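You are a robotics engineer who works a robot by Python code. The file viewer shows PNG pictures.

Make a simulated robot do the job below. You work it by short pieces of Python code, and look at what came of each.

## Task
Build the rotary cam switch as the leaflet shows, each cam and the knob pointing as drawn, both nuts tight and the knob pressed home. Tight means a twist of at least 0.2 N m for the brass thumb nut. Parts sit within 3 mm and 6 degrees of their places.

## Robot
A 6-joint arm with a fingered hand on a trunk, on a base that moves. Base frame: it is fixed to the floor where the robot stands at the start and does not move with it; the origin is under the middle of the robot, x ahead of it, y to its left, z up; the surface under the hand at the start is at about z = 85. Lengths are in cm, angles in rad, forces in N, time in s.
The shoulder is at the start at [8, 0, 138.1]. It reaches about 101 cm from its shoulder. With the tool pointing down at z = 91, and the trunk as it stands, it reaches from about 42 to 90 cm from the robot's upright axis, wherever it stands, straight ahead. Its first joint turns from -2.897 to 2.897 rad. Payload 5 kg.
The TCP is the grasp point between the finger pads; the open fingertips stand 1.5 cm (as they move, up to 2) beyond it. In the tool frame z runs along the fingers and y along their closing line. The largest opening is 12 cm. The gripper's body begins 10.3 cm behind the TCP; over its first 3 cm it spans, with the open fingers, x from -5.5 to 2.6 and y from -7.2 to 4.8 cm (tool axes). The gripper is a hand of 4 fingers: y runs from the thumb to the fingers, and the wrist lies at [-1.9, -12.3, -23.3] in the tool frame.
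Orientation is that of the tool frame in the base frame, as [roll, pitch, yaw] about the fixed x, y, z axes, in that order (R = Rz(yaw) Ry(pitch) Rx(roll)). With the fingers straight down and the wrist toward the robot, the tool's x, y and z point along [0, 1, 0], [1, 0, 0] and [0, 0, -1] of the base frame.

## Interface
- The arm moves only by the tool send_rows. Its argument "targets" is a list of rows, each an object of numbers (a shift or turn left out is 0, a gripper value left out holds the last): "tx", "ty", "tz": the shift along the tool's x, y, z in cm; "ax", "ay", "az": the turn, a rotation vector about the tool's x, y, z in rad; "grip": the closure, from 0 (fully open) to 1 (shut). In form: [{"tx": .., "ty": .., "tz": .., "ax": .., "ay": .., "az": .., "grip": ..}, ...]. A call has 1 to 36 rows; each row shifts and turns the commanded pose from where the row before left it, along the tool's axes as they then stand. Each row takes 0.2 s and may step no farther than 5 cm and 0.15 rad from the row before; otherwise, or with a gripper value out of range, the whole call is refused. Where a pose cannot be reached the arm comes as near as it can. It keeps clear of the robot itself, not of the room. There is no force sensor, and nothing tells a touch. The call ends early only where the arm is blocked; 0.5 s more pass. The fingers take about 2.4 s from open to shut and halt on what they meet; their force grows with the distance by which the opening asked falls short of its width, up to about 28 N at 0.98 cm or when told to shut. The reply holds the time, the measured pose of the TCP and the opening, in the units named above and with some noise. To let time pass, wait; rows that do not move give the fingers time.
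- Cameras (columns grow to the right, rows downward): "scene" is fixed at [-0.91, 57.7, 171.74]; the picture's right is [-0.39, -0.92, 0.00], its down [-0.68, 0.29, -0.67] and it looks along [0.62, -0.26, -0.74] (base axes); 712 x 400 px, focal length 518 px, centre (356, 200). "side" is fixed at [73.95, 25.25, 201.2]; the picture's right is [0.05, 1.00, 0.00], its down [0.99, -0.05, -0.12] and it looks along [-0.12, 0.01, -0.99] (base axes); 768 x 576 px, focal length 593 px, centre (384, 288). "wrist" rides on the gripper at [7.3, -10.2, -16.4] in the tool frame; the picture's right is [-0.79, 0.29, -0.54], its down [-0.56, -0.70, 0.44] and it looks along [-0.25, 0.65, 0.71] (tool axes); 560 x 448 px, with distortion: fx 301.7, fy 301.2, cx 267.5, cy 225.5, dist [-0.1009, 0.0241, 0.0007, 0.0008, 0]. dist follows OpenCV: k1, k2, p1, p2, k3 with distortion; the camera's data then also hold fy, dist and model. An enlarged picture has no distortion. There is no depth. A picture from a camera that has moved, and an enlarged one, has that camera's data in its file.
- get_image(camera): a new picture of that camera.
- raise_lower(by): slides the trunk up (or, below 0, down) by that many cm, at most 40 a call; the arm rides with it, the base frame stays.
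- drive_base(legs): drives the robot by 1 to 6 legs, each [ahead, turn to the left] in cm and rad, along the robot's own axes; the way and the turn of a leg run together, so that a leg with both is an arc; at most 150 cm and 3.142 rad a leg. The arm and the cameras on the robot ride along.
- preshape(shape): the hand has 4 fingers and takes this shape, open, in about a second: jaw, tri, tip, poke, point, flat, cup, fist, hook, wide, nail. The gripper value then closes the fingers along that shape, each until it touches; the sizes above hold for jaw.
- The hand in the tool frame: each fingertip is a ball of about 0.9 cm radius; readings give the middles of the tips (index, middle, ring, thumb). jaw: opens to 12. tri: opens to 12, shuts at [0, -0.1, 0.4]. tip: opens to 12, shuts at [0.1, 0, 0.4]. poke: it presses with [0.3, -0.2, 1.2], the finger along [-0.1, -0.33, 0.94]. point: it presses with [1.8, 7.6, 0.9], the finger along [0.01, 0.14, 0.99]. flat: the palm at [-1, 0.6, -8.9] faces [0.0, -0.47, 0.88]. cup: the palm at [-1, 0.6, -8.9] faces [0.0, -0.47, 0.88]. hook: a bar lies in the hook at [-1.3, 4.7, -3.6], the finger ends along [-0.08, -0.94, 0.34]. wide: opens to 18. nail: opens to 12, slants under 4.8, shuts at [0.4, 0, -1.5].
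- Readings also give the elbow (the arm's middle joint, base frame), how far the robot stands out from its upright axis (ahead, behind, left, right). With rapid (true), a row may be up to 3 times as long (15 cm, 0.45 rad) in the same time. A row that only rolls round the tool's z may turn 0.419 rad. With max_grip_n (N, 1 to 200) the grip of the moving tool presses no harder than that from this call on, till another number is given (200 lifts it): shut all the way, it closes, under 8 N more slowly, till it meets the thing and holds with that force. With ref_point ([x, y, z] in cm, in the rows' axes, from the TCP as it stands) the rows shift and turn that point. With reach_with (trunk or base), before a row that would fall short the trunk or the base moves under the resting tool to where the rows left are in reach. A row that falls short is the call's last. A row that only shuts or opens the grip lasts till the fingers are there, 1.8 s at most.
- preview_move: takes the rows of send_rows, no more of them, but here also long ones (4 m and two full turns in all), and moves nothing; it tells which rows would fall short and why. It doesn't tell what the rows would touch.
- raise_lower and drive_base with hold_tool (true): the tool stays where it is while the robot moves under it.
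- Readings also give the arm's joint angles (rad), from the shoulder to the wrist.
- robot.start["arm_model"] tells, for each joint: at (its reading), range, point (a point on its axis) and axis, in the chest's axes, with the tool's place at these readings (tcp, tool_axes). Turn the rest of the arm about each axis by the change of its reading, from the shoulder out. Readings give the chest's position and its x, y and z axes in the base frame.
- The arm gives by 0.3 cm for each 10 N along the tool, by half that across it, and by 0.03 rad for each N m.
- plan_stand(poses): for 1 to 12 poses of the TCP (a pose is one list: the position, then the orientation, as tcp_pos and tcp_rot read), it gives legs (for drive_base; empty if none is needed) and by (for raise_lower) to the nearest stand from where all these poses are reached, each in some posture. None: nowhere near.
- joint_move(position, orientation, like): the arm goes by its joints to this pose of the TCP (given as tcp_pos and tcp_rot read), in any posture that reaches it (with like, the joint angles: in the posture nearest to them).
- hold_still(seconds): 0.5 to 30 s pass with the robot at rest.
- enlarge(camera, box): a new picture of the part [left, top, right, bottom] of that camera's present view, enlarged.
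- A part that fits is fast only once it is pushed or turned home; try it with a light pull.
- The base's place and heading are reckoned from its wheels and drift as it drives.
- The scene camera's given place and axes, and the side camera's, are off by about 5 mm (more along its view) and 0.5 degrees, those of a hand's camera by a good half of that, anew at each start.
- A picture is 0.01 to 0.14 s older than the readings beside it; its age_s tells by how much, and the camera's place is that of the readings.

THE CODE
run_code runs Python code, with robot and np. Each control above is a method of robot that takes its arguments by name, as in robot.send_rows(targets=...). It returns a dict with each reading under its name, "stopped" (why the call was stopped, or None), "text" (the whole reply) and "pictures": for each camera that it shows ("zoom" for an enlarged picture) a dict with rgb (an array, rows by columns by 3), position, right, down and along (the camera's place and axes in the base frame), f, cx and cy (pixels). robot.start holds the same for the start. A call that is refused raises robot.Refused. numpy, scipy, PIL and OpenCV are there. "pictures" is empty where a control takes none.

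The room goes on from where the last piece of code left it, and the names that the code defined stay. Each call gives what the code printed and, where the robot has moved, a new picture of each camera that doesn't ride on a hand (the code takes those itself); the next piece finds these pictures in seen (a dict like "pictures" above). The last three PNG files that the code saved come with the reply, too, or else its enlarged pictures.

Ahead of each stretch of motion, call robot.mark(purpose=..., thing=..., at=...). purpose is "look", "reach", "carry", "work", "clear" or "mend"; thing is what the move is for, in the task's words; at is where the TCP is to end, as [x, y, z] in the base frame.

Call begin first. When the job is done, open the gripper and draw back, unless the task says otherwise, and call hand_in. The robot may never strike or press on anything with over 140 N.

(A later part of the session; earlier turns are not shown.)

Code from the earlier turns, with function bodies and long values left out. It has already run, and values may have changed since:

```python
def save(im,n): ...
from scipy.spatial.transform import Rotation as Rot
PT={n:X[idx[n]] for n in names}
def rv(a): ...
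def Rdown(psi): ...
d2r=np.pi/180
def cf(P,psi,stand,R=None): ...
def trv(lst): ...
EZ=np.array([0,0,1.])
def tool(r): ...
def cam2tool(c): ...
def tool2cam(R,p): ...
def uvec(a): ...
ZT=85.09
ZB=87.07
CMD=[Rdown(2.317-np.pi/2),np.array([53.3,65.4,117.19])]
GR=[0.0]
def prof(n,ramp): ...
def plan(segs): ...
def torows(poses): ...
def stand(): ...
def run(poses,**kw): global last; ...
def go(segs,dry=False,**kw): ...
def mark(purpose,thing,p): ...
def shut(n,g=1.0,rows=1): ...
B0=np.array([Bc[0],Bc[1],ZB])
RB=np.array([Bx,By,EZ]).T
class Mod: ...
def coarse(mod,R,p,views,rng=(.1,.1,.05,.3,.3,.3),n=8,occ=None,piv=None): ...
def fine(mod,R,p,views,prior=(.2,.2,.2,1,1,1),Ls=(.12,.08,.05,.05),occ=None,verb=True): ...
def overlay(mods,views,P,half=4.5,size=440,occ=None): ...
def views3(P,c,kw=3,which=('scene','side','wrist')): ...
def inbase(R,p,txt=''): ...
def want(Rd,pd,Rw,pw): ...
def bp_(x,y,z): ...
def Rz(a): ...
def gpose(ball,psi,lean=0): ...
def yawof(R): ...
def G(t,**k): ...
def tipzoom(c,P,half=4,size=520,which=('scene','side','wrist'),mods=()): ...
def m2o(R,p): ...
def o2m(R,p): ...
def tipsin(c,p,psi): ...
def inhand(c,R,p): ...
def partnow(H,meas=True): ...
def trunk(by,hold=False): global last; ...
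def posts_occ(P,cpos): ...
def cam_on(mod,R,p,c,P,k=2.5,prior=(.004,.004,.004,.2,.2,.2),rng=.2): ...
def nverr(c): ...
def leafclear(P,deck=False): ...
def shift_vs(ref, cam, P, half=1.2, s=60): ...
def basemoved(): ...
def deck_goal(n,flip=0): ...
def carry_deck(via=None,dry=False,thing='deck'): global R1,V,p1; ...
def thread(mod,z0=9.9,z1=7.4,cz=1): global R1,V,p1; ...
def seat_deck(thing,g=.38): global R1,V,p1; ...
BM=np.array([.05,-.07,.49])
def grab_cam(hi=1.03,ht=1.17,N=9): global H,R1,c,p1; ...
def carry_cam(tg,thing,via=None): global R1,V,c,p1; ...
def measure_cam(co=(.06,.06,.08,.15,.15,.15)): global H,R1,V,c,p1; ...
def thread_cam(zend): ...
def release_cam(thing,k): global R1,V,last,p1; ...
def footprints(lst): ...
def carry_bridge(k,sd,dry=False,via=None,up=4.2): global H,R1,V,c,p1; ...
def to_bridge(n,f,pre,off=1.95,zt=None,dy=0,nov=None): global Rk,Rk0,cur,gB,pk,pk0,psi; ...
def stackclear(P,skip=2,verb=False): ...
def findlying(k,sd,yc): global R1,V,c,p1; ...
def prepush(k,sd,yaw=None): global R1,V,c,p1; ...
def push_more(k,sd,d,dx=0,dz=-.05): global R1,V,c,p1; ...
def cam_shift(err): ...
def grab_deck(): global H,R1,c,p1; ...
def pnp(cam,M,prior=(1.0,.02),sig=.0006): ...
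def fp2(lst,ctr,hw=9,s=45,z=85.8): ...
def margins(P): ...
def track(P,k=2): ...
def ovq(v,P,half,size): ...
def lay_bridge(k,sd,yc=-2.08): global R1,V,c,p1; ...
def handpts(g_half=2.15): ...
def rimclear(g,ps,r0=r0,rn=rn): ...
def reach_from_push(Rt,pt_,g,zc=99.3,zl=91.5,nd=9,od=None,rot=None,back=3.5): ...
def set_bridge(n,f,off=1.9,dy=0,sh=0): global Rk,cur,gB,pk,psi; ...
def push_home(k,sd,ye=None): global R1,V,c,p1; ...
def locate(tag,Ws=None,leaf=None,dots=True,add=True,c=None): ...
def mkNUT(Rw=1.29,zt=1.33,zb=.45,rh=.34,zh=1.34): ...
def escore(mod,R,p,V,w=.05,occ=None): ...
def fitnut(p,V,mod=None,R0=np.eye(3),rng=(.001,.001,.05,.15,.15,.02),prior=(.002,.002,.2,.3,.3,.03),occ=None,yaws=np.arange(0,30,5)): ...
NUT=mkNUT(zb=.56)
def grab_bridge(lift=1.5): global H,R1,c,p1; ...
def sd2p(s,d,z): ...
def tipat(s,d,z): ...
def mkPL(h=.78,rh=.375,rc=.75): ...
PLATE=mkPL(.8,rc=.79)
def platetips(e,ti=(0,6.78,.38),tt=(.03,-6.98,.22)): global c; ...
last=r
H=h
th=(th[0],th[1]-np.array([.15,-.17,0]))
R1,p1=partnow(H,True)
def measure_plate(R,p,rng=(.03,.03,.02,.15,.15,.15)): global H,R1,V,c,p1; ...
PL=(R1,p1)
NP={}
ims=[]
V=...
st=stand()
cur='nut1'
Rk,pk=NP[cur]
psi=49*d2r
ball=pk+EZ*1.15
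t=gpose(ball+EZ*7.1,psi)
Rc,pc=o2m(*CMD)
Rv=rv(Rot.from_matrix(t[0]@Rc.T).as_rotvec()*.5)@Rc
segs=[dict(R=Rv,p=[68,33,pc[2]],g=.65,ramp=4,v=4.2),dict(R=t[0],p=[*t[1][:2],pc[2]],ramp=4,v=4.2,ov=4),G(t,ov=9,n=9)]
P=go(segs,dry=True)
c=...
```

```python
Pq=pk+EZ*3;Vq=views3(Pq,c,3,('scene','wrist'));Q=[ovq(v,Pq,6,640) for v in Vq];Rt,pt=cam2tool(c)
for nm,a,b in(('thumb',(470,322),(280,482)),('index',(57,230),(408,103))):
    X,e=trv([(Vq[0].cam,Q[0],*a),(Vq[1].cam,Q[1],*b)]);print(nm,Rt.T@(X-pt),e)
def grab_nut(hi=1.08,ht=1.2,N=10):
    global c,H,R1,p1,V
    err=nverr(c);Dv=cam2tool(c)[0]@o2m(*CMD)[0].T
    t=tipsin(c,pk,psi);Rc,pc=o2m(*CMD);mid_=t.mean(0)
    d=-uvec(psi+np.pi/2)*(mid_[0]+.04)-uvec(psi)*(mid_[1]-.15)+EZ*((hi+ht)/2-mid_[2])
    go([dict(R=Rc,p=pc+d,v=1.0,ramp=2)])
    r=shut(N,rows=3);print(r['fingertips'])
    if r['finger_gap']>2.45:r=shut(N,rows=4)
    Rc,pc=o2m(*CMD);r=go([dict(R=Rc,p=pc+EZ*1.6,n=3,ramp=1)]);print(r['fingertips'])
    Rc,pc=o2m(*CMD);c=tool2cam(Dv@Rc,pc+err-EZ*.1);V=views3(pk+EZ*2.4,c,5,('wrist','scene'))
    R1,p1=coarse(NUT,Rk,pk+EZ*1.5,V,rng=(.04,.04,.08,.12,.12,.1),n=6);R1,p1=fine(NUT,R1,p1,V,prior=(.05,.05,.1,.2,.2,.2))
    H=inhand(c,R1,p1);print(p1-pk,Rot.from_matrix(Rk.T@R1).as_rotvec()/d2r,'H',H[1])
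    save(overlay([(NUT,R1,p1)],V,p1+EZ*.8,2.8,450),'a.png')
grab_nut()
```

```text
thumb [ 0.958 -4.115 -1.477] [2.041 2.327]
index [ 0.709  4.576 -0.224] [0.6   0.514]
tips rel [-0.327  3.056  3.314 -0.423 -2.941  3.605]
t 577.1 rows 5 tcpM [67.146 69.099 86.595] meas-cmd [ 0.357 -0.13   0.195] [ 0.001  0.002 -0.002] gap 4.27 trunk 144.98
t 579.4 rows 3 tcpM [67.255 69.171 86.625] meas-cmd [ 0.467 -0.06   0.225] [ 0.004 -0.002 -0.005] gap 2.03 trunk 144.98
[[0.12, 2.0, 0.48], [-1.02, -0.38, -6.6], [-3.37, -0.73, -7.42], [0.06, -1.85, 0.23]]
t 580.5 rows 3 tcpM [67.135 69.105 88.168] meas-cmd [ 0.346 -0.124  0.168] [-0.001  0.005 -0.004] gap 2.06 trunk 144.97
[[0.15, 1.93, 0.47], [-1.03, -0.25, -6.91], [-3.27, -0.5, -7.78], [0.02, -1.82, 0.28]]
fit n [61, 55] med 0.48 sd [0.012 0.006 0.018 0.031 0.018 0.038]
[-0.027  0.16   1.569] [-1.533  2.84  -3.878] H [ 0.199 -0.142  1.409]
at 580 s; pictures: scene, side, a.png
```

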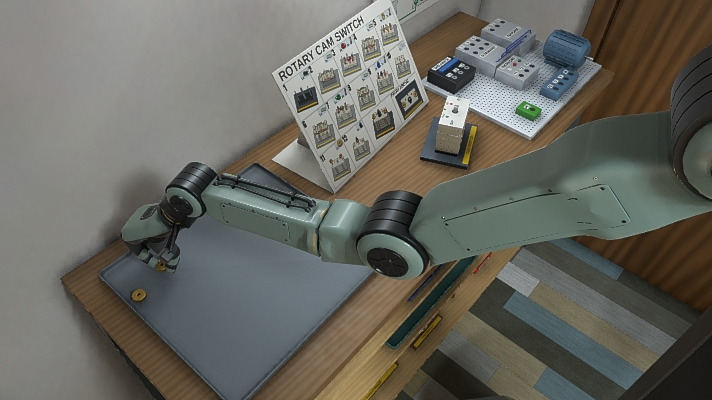

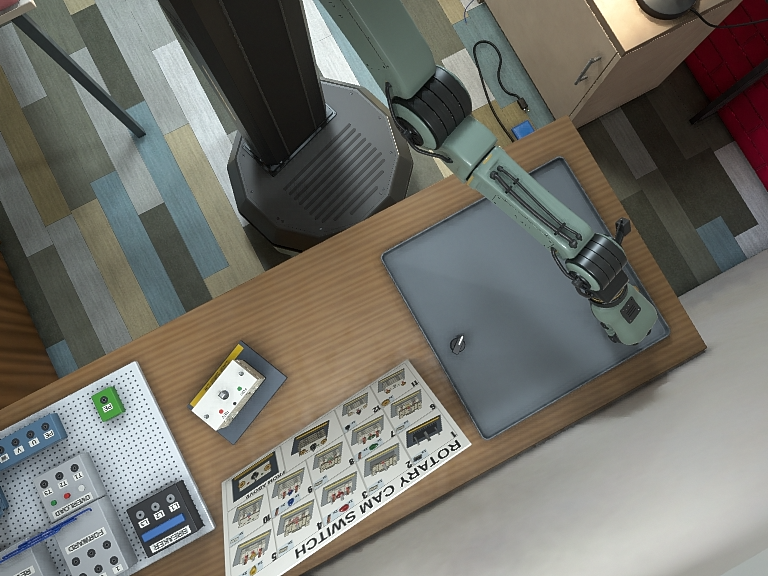

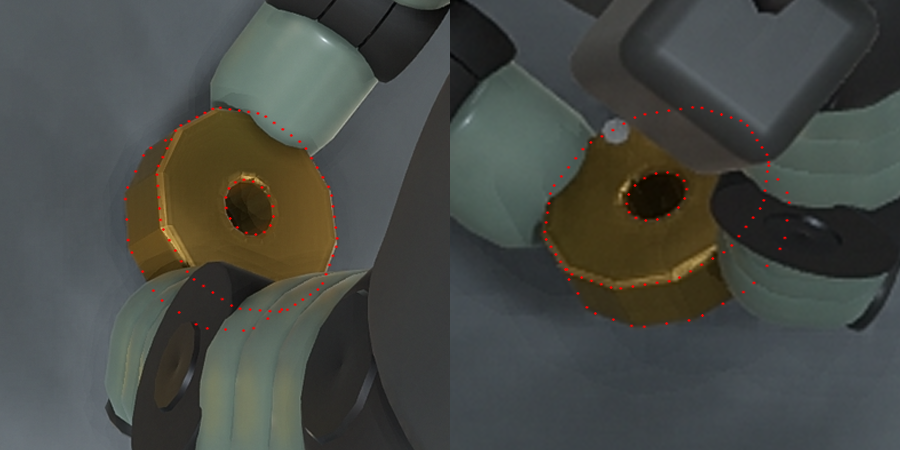

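```python
PL=(Rz(yawof(PL[0])),np.array([PL[1][0],PL[1][1],ZB+7.2]))
def psiof(R):return np.arctan2(R[1,1],R[0,1])/d2r
def plate_cam(e=None):
    Rc,pc=o2m(*CMD);e=tool(last)[1]-CMD[1] if e is None else e
    return cam_on(PLATE,*PLfit,cam_shift(e),bp_(0,0,8),k=2,prior=(.004,.004,.004,.2,.2,.2),rng=.15)
Vs=views3(PL[1]+EZ*.5,None,3,('scene','side'));PLfit=fine(PLATE,*PL,Vs,prior=(.002,.002,.03,.2,.2,.1),occ=posts_occ);inbase(*PLfit,'plate')
def measure_nut(R,p,rng=(.04,.04,.08,.12,.12,.12),which=('scene','side','wrist'),prior=(.05,.05,.15,.3,.3,.3),yaws=None,txt='nut'):
    global R1,p1,V,c
    c=plate_cam();V=views3(p+EZ*.9,c,5,which)
    if yaws is None:
        R,p=coarse(NUT,R,p,V,rng=rng,n=6,occ=posts_occ);R1,p1=fine(NUT,R,p,V,prior=prior,Ls=(.08,.05,.04),occ=posts_occ)
    else:R1,p1=fitnut(p,V,R0=R,rng=rng,prior=prior,occ=posts_occ,yaws=yaws)
    q=RB.T@(p1-B0);up=RB.T@R1[:,2];h=inhand(c,R1,p1)
    print(txt,'pos',q,'tilt xy deg',(up[:2]/d2r).round(1),'yaw',round(yawof(R1)/d2r,1),'psi',round(psiof(cam2tool(c)[0]),1),'in hand',h[1],'verr',nverr(c))
    save(overlay([(NUT,R1,p1),(PLATE,*PLfit)],V,p1+EZ*.4,3,480,occ=posts_occ),'a.png');return q,up
def carry_nut(sd,ps):
    global th
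    Rt=Rdown(ps*d2r);th=(Rt,bp_(sd*4.7,0,9.75)-Rt@H[1]-np.array([.22,-.18,.1]));Rc,pc=o2m(*CMD);zt=th[1][2]+(.3 if sd<0 else .9)
    segs=[dict(R=Rc,p=pc+EZ*3,v=1.6,ramp=2),dict(R=Rc,p=[*th[1][:2],pc[2]+3],ov=2,ramp=4,v=3.8)]
    n=len(plan([dict(segs[1],ov=0)]));segs+=[dict(R=Rc,p=[*th[1][:2],zt],ov=n-6,n=n-11),dict(R=Rt,p=[*th[1][:2],zt],ov=12,n=12),G(th,ov=3,n=4)]
    P=go(segs,dry=True);print('leaf',leafclear(P),[(RB.T@(o2m(R,p)[1]+R@H[1]-B0)).round(1).tolist() for R,p,g in P[-12::2]],min(margins(P)))
    if leafclear(P)<2.5 or min(margins(P))<0:raise RuntimeError
    mark('carry','brass thumb nut',th[1]-EZ*.9);go(segs);print(last['fingertips'])
    return measure_nut(*partnow(H,True))
q,up=carry_nut(-1,82)
```

```text
fit n [278, 287] med 0.38 sd [0.001 0.001 0.    0.003 0.003 0.006]
plate in base frame: pos [0.037 0.072 7.252] rpy deg [0.02 0.01 0.11]
rows 26 margin,elbow (np.float64(0.07105550348701839), np.float64(107.50092946074916)) max step 3.70344294359947 0.060627226648224154
leaf 3.7 [[-26.5, 19.6, 7.0], [-21.2, 14.7, 8.6], [-15.8, 9.8, 9.8], [-10.4, 4.9, 10.0], [-6.3, 1.2, 9.9], [-5.0, -0.0, 9.7]] 0.07
t 586.4 rows 26 tcpM [75.143  0.539 98.141] meas-cmd [ 0.312 -0.242  0.013] [-0.004  0.004 -0.002] gap 1.95 trunk 144.98
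[[0.18, 1.81, 0.49], [-1.03, -0.25, -6.91], [-3.27, -0.5, -7.78], [0.11, -1.89, 0.31]]
fit n [81, 0, 69] med 0.52 sd [0.007 0.006 0.018 0.009 0.01  0.008]
nut pos [-4.741  0.157  9.685] tilt xy deg [-1.2  2. ] yaw 46.9 psi 82.0 in hand [ 0.169 -0.034  1.601] verr [ 0.247 -0.138  0.228]
at 586 s; pictures: scene, side, a.png
```

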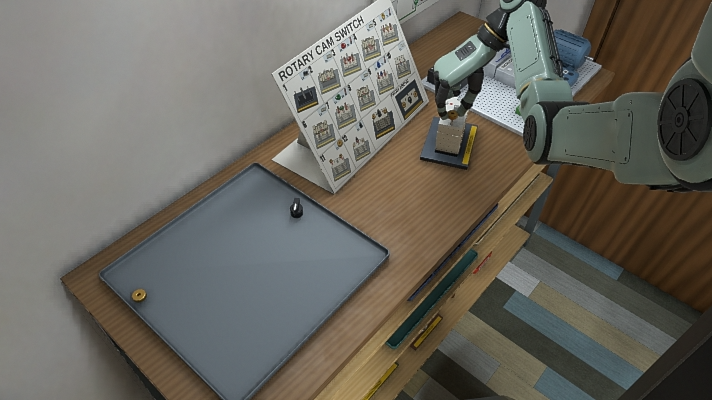

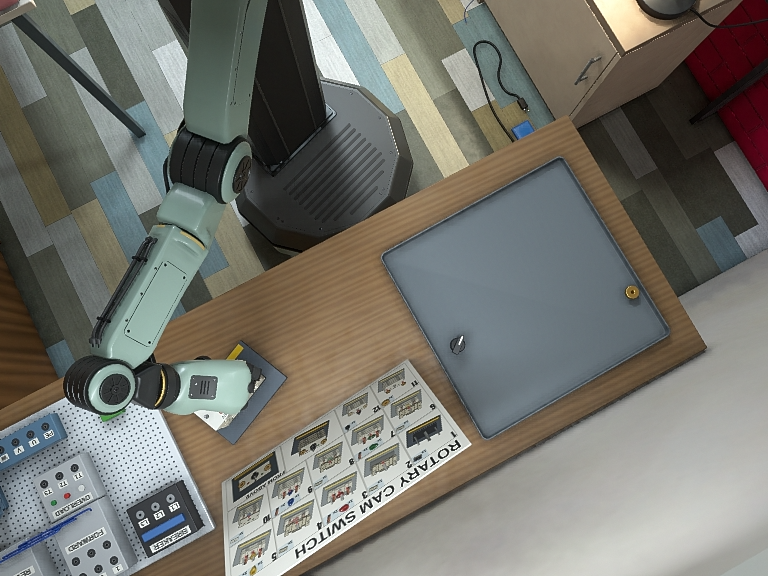

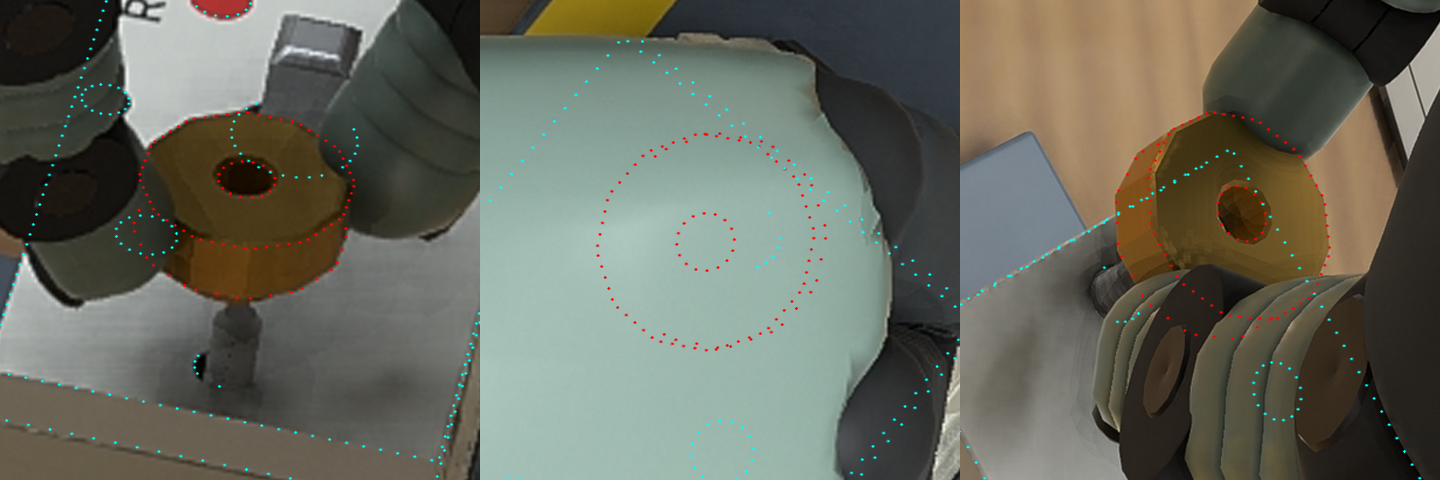

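```python
print([(RB.T@(PT[k]-B0)).round(3) for k in('rodL','rodR','shaft')])
def level(R):return Rz(yawof(R))
go([dict(**want(R1,p1,level(R1),bp_(-4.7,0,9.15)),n=3)])
H=inhand(c,R1,p1)
q,up=measure_nut(level(R1),bp_(-4.7,0,9.15),rng=(.03,.03,.05,.08,.08,.1))
if np.hypot(q[0]+4.7,q[1])<.13:
    go([dict(**want(R1,p1,level(R1),bp_(-4.7,0,9.05)),n=1),dict(**want(R1,p1,level(R1),bp_(-4.7,0,8.7)),n=3,ramp=1)])
    q,up=measure_nut(level(R1),bp_(-4.7,0,8.8),rng=(.05,.05,.05,.08,.08,.2));print(last['fingertips'])
```

```text
[array([-4.714, -0.   ,  8.987]), array([4.714, 0.   , 8.987]), array([-0.02 ,  0.03 ,  9.737])]
t 587.3 rows 3 tcpM [75.045  0.399 97.58 ] meas-cmd [ 0.295 -0.181 -0.017] [-0.004  0.004  0.001] gap 1.95 trunk 144.97
fit n [81, 0, 66] med 0.48 sd [0.007 0.006 0.019 0.009 0.01  0.007]
nut pos [-4.807  0.048  9.09 ] tilt xy deg [-0.1  0.1] yaw 47.7 psi 82.0 in hand [ 0.18  -0.048  1.578] verr [ 0.208 -0.027  0.142]
t 588.5 rows 4 tcpM [75.056  0.32  97.219] meas-cmd [ 0.257 -0.151  0.012] [ 0.002 -0.001 -0.   ] gap 1.95 trunk 144.97
fit n [86, 0, 68] med 0.38 sd [0.006 0.005 0.016 0.008 0.009 0.007]
nut pos [-4.712  0.015  8.767] tilt xy deg [ 0.2 -0.5] yaw 47.0 psi 82.1 in hand [ 0.165 -0.02   1.618] verr [ 0.188 -0.046  0.247]
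[[0.18, 1.81, 0.49], [-1.03, -0.25, -6.91], [-3.27, -0.5, -7.78], [0.11, -1.89, 0.31]]
at 588 s; pictures: scene, side, a.png
```

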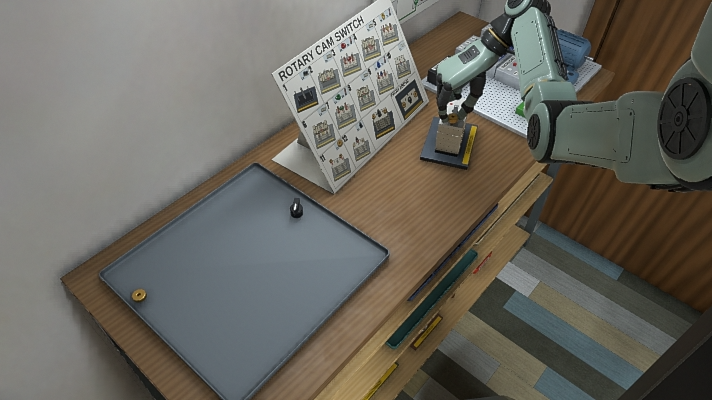

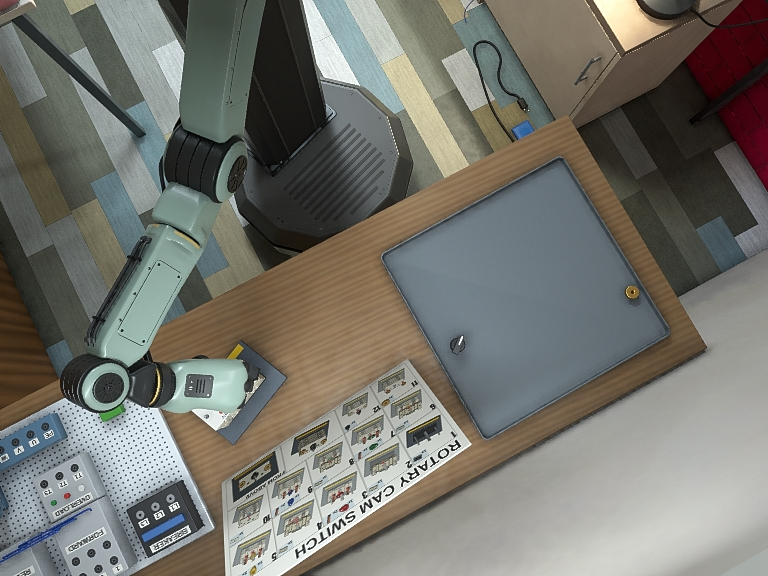

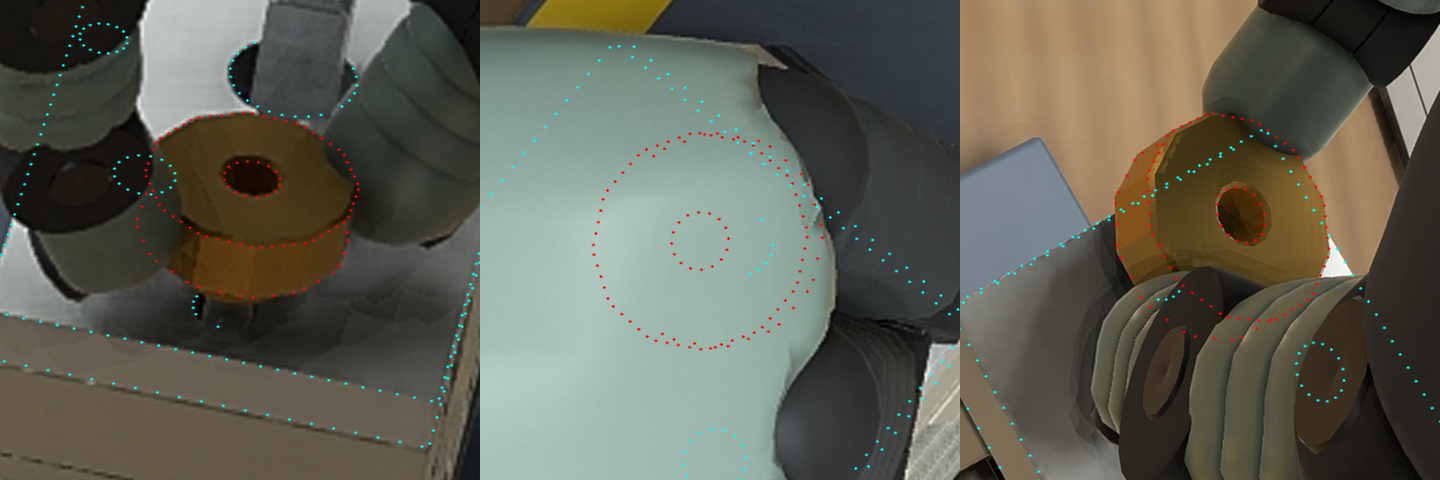

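```python
Rc,pc=o2m(*CMD);go([dict(R=Rc,p=pc-EZ*.3,n=2)])
q,up=measure_nut(level(R1),bp_(-4.7,0,8.6),rng=(.05,.05,.05,.08,.08,.2));print(last['fingertips'])
```

```text
t 589.2 rows 2 tcpM [74.896  0.358 96.929] meas-cmd [ 0.097 -0.11   0.021] [ 0.002  0.001 -0.   ] gap 1.96 trunk 144.97
fit n [79, 0, 69] med 0.44 sd [0.007 0.005 0.017 0.009 0.01  0.007]
nut pos [-4.694  0.     8.419] tilt xy deg [-0.7 -0.5] yaw 47.3 psi 82.1 in hand [ 0.18  -0.04   1.636] verr [ 0.21  -0.05   0.217]
[[0.18, 1.81, 0.49], [-1.03, -0.25, -6.91], [-3.27, -0.5, -7.78], [0.11, -1.89, 0.31]]
at 589 s; pictures: scene, side, a.png
```

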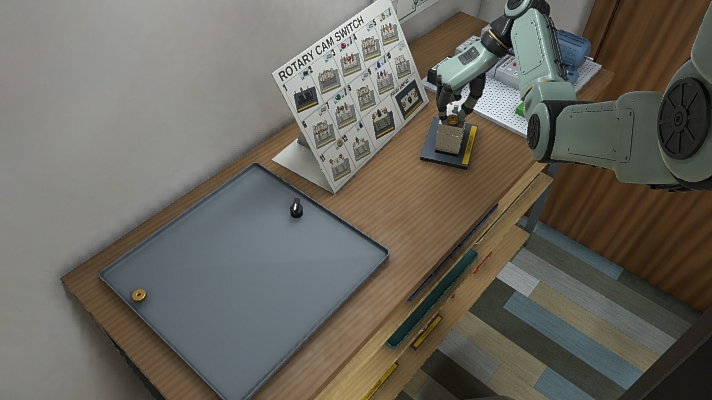

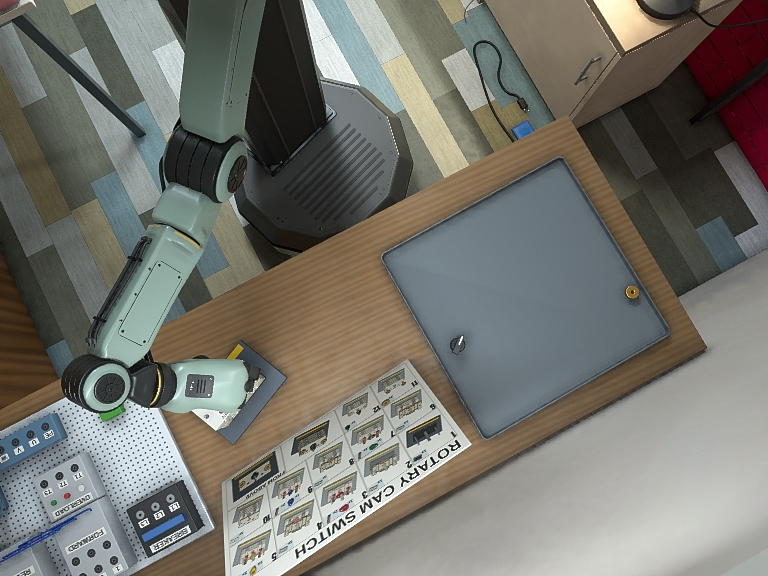

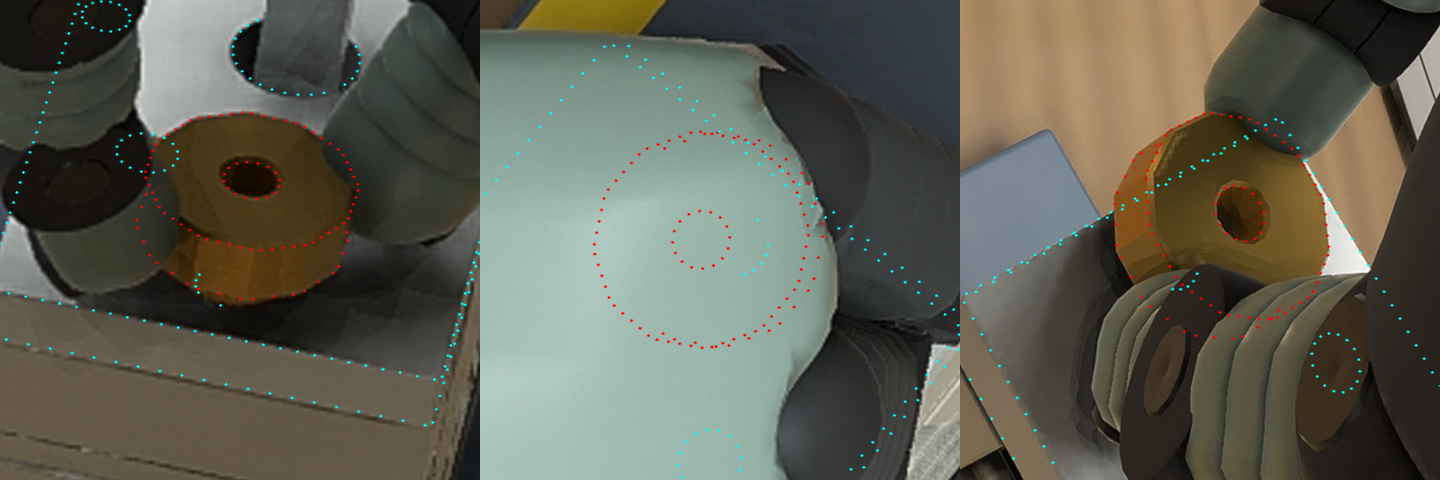

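```python
Rc,pc=o2m(*CMD);go([dict(R=Rc,p=pc-EZ*.22,n=2)])
q,up=measure_nut(level(R1),bp_(-4.7,0,8.3),rng=(.05,.05,.05,.08,.08,.15));print(last['fingertips'])
```

```text
t 589.8 rows 2 tcpM [75.067  0.29  96.929] meas-cmd [ 0.267 -0.18   0.241] [ 0.002 -0.001  0.002] gap 1.96 trunk 144.98
fit n [80, 0, 65] med 0.4 sd [0.006 0.005 0.017 0.009 0.01  0.007]
nut pos [-4.707  0.003  8.427] tilt xy deg [-0.4 -0.6] yaw 47.7 psi 82.1 in hand [ 0.184 -0.021  1.577] verr [ 0.204 -0.057  0.386]
[[0.18, 1.81, 0.49], [-1.03, -0.25, -6.91], [-3.27, -0.5, -7.78], [0.11, -1.89, 0.31]]
at 590 s; pictures: scene, side, a.png
```

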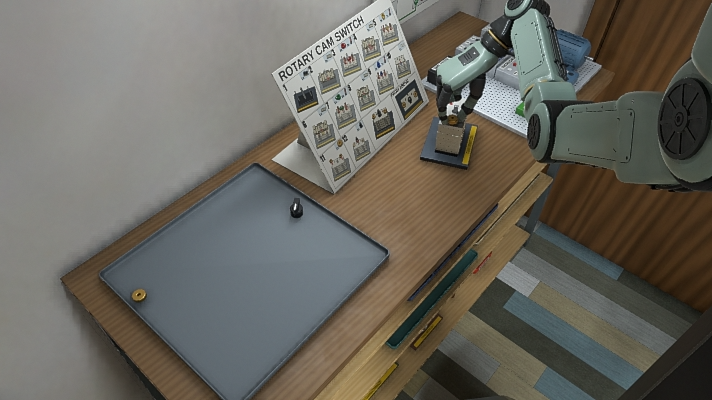

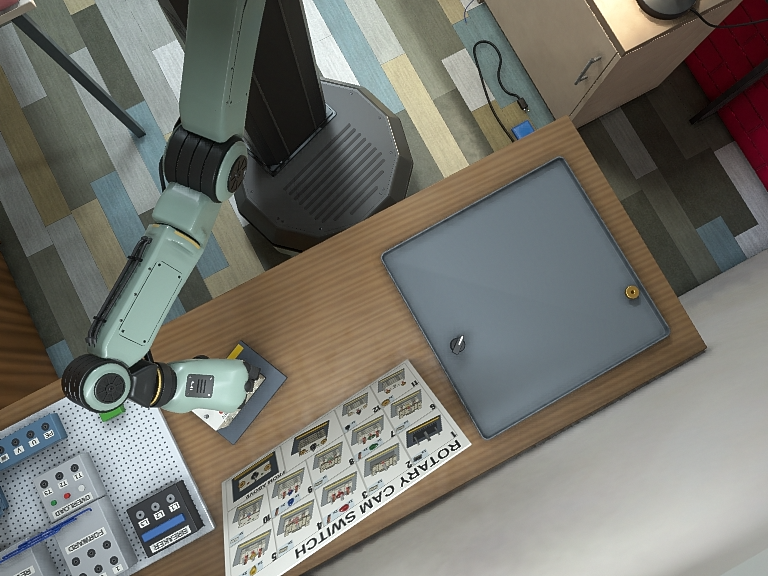

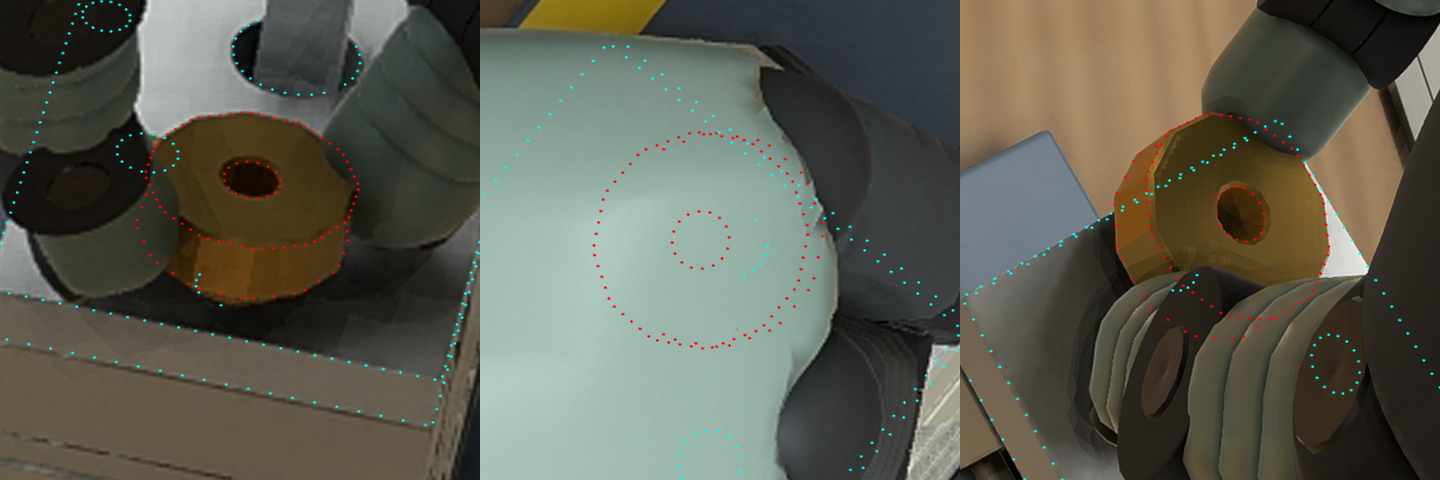

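```python
H=inhand(c,R1,p1)
def stroke_poses(ps1,ax,dz=0,w=.14,ramp=2.5,g=None,hump=0):
    Rc,pc=o2m(*CMD);a=ps1*d2r-np.arctan2(Rc[1,1],Rc[0,1]);n=int(np.ceil(abs(a)/w+ramp));P=[]
    for f in prof(n,ramp)[1:]:
        D=Rz(a*f);p=np.array(ax)+D@(pc-ax)+EZ*(dz*f+hump*np.sin(np.pi*f));P.append((*m2o(D@Rc,p),GR[0] if g is None else g))
    return P
Rc,pc=o2m(*CMD);AX=pc+Rc@H[1]
P=stroke_poses(-94,AX,-.03);print(margins(P));print(robot.preview_move(targets=torows(P))['text'][:600])
z0=q[2];y0=yawof(R1)
mark('work','brass thumb nut',o2m(*P[-1][:2])[1]);r=run(P);print(r['fingertips'],r['joint angles'])
q,up=measure_nut(Rz(y0-176*d2r),bp_(-4.7,0,8.33),rng=(.02,.02,.08,.05,.05,.1))
```

```text
[0.11, 0.14, 0.19, 0.24, 0.29, 0.35, 0.4, 0.45, 0.5, 0.55, 0.58, 0.61, 0.62, 0.62, 0.6, 0.57, 0.53, 0.48, 0.42, 0.36, 0.3, 0.23, 0.17, 0.13, 0.12]
every row is in reach
fingertips at the last pose, as now bent (base frame): [[74.0, -2.3, 96.7], [73.0, 0.3, 104.0], [70.8, 0.8, 104.9], [74.3, 1.5, 96.8]]
t 595.4 rows 25 tcpM [74.693  0.546 96.689] meas-cmd [ 0.252 -0.054  0.031] [-0.004  0.003 -0.005] gap 1.92 trunk 144.98
[[0.13, 1.74, 0.52], [-1.03, -0.25, -6.91], [-3.27, -0.5, -7.78], [0.11, -1.89, 0.31]] [0.756, 0.536, 0.0, 1.386, -0.733, -1.888, 1.396]
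fit n [13, 5, 60] med 0.5 sd [0.013 0.009 0.022 0.012 0.019 0.013]
nut pos [-4.693 -0.081  8.275] tilt xy deg [ 0.5 -0.4] yaw -127.6 psi -94.1 in hand [ 0.21  -0.07   1.594] verr [ 0.132 -0.153  0.282]
at 595 s; pictures: scene, side, a.png
```

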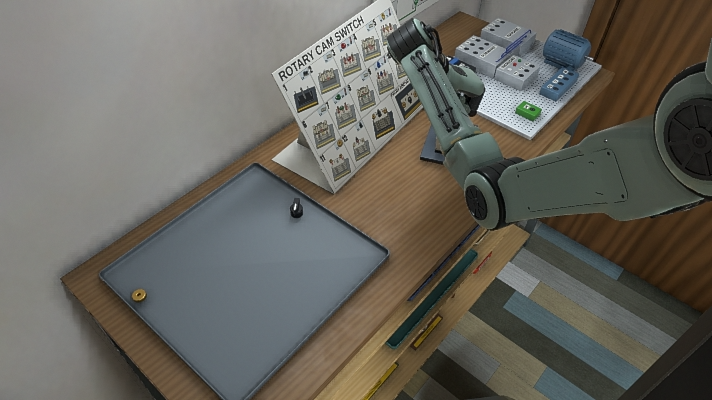

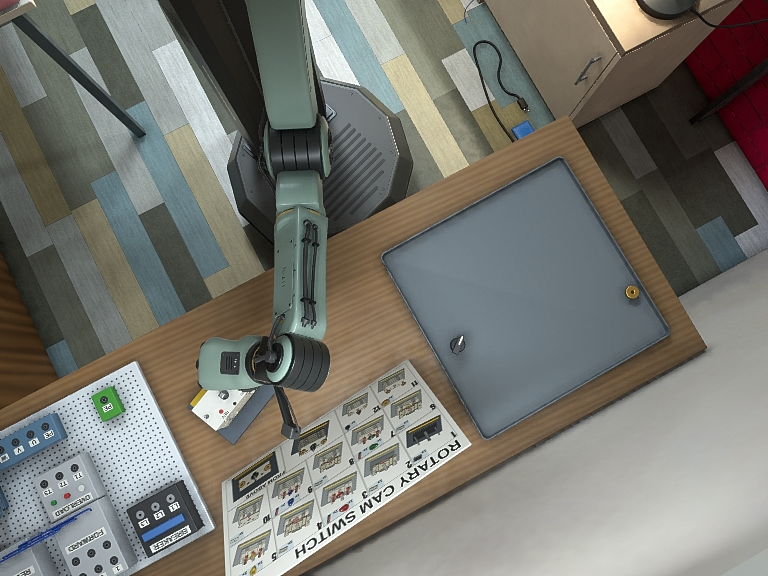

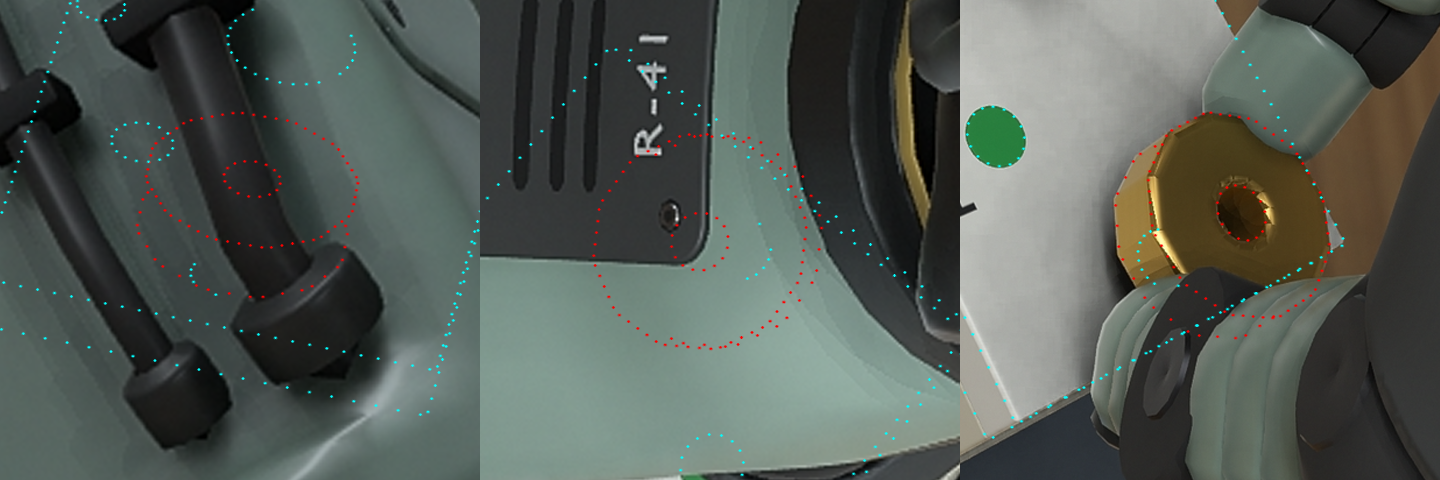

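```python
def nut_zyaw(sd,z,yaw,which=('wrist','scene','side'),scan=True,show=True):
    global R1,p1,V,c
    c=plate_cam();p=bp_(sd*4.705,0,z);V=views3(p+EZ*.9,c,5,which);best=[]
    for a in(np.arange(-15,15,2.5) if scan else [0]):
        for dz in np.arange(-.2,.21,.04):best.append((escore(NUT,Rz(yaw+a*d2r),p+EZ*dz,V,w=.04,occ=posts_occ),a,dz))
    _,a,dz=max(best);R1,p1=fine(NUT,Rz(yaw+a*d2r),p+EZ*dz,V,prior=(.004,.004,.1,.008,.008,.2),Ls=(.06,.04,.04),occ=posts_occ,verb=False)
    ps=psiof(cam2tool(c)[0]);print('nut z',round((p1-B0)[2],3),'yaw',round(yawof(R1)/d2r,1),'psi',round(ps,1),'rel',round((yawof(R1)/d2r-ps+15)%30-15,1),'in hand',inhand(c,R1,p1)[1],'verr',nverr(c))
    if show:save(overlay([(NUT,R1,p1),(PLATE,*PLfit)],V,p1+EZ*.4,3,480,occ=posts_occ),'a.png')
    return (p1-B0)[2],yawof(R1)
zn,yn=nut_zyaw(-1,8.3,yawof(R1),('wrist',))
print(leafclear(P),[leafclear([p]) for p in P[-8:]])
Rc,pc=o2m(*CMD);print(Rc[:,2],RB.T@(pc-B0))
for sd in(-1,1):print(sd,{ps:leafclear([(*m2o(Rdown(ps*d2r),bp_(sd*4.7,0,9.7)),.75)]) for ps in(-125,-115,-105,-95,-80,-60,0,60,90)})
```

```text
nut z 8.377 yaw -127.5 psi -94.1 rel -3.4 in hand [ 0.256 -0.136  1.487] verr [ 0.132 -0.154  0.28 ]
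12.8 [np.float64(16.5), np.float64(16.7), np.float64(16.3), np.float64(15.1), np.float64(14.1), np.float64(13.4), np.float64(12.9), np.float64(12.8)]
[-0.003 -0.042 -0.999] [-5.068 -0.171  9.588]
-1 {-125: np.float64(12.8), -115: np.float64(12.6), -105: np.float64(12.7), -95: np.float64(13.1), -80: np.float64(14.4), -60: np.float64(16.4), 0: np.float64(14.6), 60: np.float64(14.6), 90: np.float64(15.4)}
1 {-125: np.float64(10.2), -115: np.float64(10.0), -105: np.float64(10.1), -95: np.float64(10.6), -80: np.float64(11.8), -60: np.float64(13.9), 0: np.float64(12.1), 60: np.float64(12.0), 90: np.float64(12.8)}
at 595 s; pictures: a.png
```

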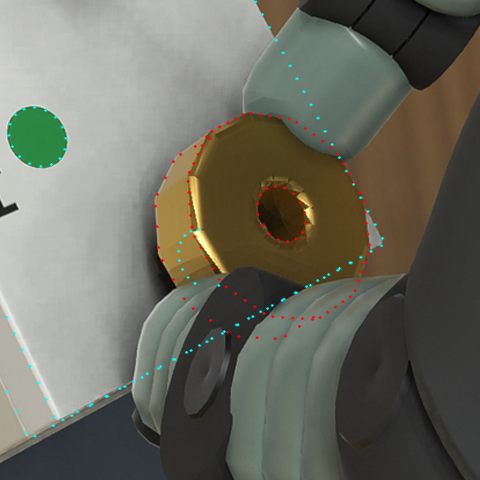

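```python
_torows=torows
def torows(poses):return [{k:(round(v,5)+0.) for k,v in r.items()} for r in _torows(poses)]
ER=np.array([.17,-.1,.2]);PIN=np.array([.1,-.05,.4])
def nutpose(sd,ps,zb=9.27):
    R=Rdown(ps*d2r);return R,bp_(sd*4.705,0,zb+.4)-ER
def windback(sd,ps1,g=.74,lift=.6,zb=9.27,w=.3):
    Rc,pc=o2m(*CMD);ps0=psiof(Rc);ps0=ps0-360 if ps0>ps1 else ps0
    run([(CMD[0],CMD[1],g)],max_grip_n=30)
    _,pt_=nutpose(sd,0,zb);up=pt_+EZ*lift;Rd0=Rdown(ps0*d2r);tilt=Rot.from_matrix(Rc@Rd0.T).as_rotvec()
    head=[.04,.12];tail=[.13,.08,.03];tot=(ps1-ps0)*d2r;m=tot-sum(head)-sum(tail);n=int(np.ceil(m/w+1));st_=head+list(np.diff(prof(n+2,2.0))[1:-1]/np.diff(prof(n+2,2.0))[1:-1].sum()*m)+tail
    P=[];a=ps0*d2r
    for i,s in enumerate(st_):
        a+=s;f=min((i+1)/2,1);j=i-(len(st_)-3)
        p=pc+(up-pc)*f if j<0 else up+(pt_-up)*[.3,.75,1][j]
        P.append((*m2o(rv(tilt*(1-f))@Rdown(a),p),g))
    print('steps',np.round(st_,2).tolist(),min(margins(P)));return run(P)
mark('reach','brass thumb nut',nutpose(-1,86)[1]);r=windback(-1,86.5);print(r['fingertips'])
zn,yn=nut_zyaw(-1,8.3,yn,('scene','wrist'))
```

```text
t 596.9 rows 1 tcpM [74.805  0.417 96.658] meas-cmd [ 0.362 -0.184  0.001] [-0.001  0.003  0.   ] gap 3.1 trunk 144.97
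steps [0.04, 0.12, 0.2, 0.26, 0.26, 0.26, 0.26, 0.26, 0.26, 0.26, 0.26, 0.26, 0.2, 0.13, 0.08, 0.03] 0.08
t 600.5 rows 16 tcpM [74.923  0.55  96.458] meas-cmd [ 0.266 -0.041 -0.082] [-0.    -0.001  0.001] gap 3.1 trunk 144.97
[[0.1, 2.66, 0.56], [-1.07, -0.43, -5.63], [-3.29, -0.81, -6.6], [0.0, -2.59, 0.22]]
nut z 8.38 yaw -128.2 psi 86.6 rel -4.8 in hand [ 0.12  -0.128  1.318] verr [0.292 0.019 0.229]
at 601 s; pictures: scene, side, a.png
```

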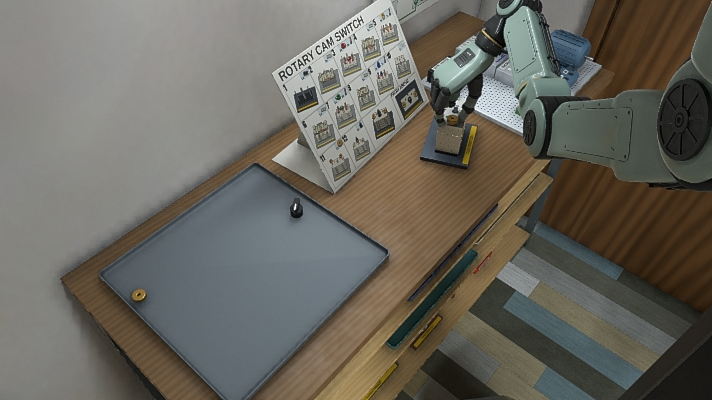

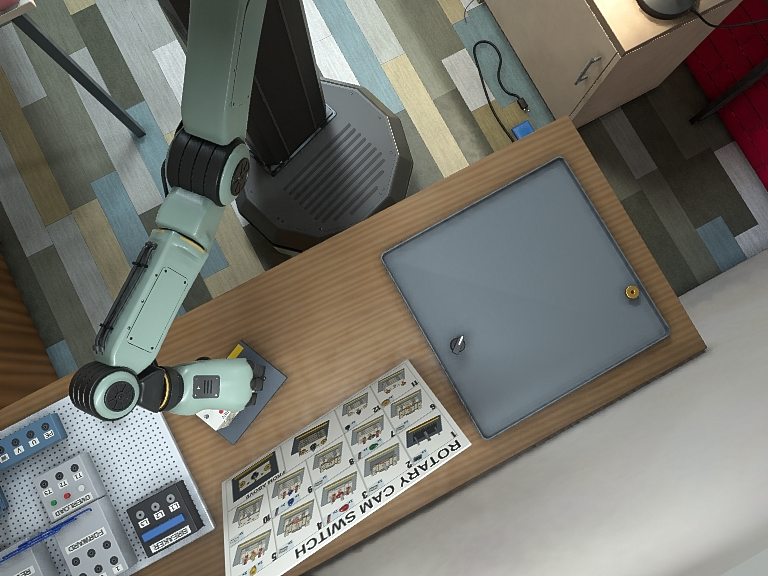

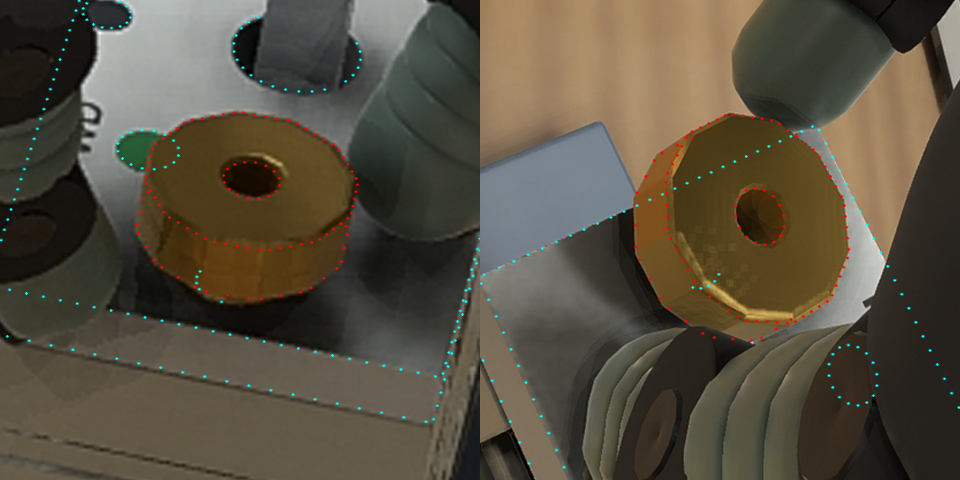

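```python
def roll_to(ps1,w=.24,ramp=2.5,**kw):
    Rc,pc=CMD;a=ps1*d2r-psiof(o2m(*CMD)[0])*d2r;n=int(np.ceil(abs(a)/w+ramp));P=[(Rc@rv(-EZ*a*f),pc.copy(),GR[0]) for f in prof(n,ramp)[1:]]
    if min(margins(P))<.02:raise RuntimeError('reach')
    return run(P,**kw)
def half_turn(sd,ps1,N=10):
    global zn,yn
    mark('work','brass thumb nut',o2m(*CMD)[1]);r=shut(N,rows=2);ps0=psiof(o2m(*CMD)[0])
    r=roll_to(ps1);print(r['fingertips'][0],r['fingertips'][3])
    zn,yn=nut_zyaw(sd,zn-.05,yn+(ps1-ps0)*d2r,('wrist',),show=False)
half_turn(-1,-94.5)
mark('reach','brass thumb nut',nutpose(-1,86)[1]);r=windback(-1,yn/d2r%30+60 if yn/d2r%30>15 else 86)
zn,yn=nut_zyaw(-1,zn,yn,('scene','wrist'))
```

```text
t 602.5 rows 2 tcpM [74.923  0.57  96.428] meas-cmd [ 0.266 -0.021 -0.112] [ 0.001 -0.    -0.001] gap 2.0 trunk 144.97
t 606.1 rows 16 tcpM [74.947  0.299 96.578] meas-cmd [ 0.286 -0.291  0.038] [-0.002 -0.    -0.005] gap 1.95 trunk 144.98
[0.09, 1.66, 0.47] [-0.06, -2.06, 0.36]
nut z 8.331 yaw 53.8 psi -94.7 rel -1.5 in hand [ 0.072 -0.213  1.27 ] verr [ 0.095 -0.296  0.133]
t 607.6 rows 1 tcpM [74.996  0.33  96.598] meas-cmd [ 0.336 -0.261  0.058] [-0.001  0.001 -0.002] gap 3.25 trunk 144.97
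steps [0.04, 0.12, 0.19, 0.26, 0.26, 0.26, 0.26, 0.26, 0.26, 0.26, 0.26, 0.26, 0.19, 0.13, 0.08, 0.03] 0.09
t 611.2 rows 16 tcpM [74.906  0.349 96.598] meas-cmd [ 0.246 -0.241  0.058] [ 0.003 -0.001 -0.003] gap 3.25 trunk 144.98
nut z 8.322 yaw 54.1 psi 83.7 rel 0.4 in hand [ 0.044 -0.026  1.353] verr [ 0.21  -0.091  0.205]
at 611 s; pictures: scene, side, a.png
```

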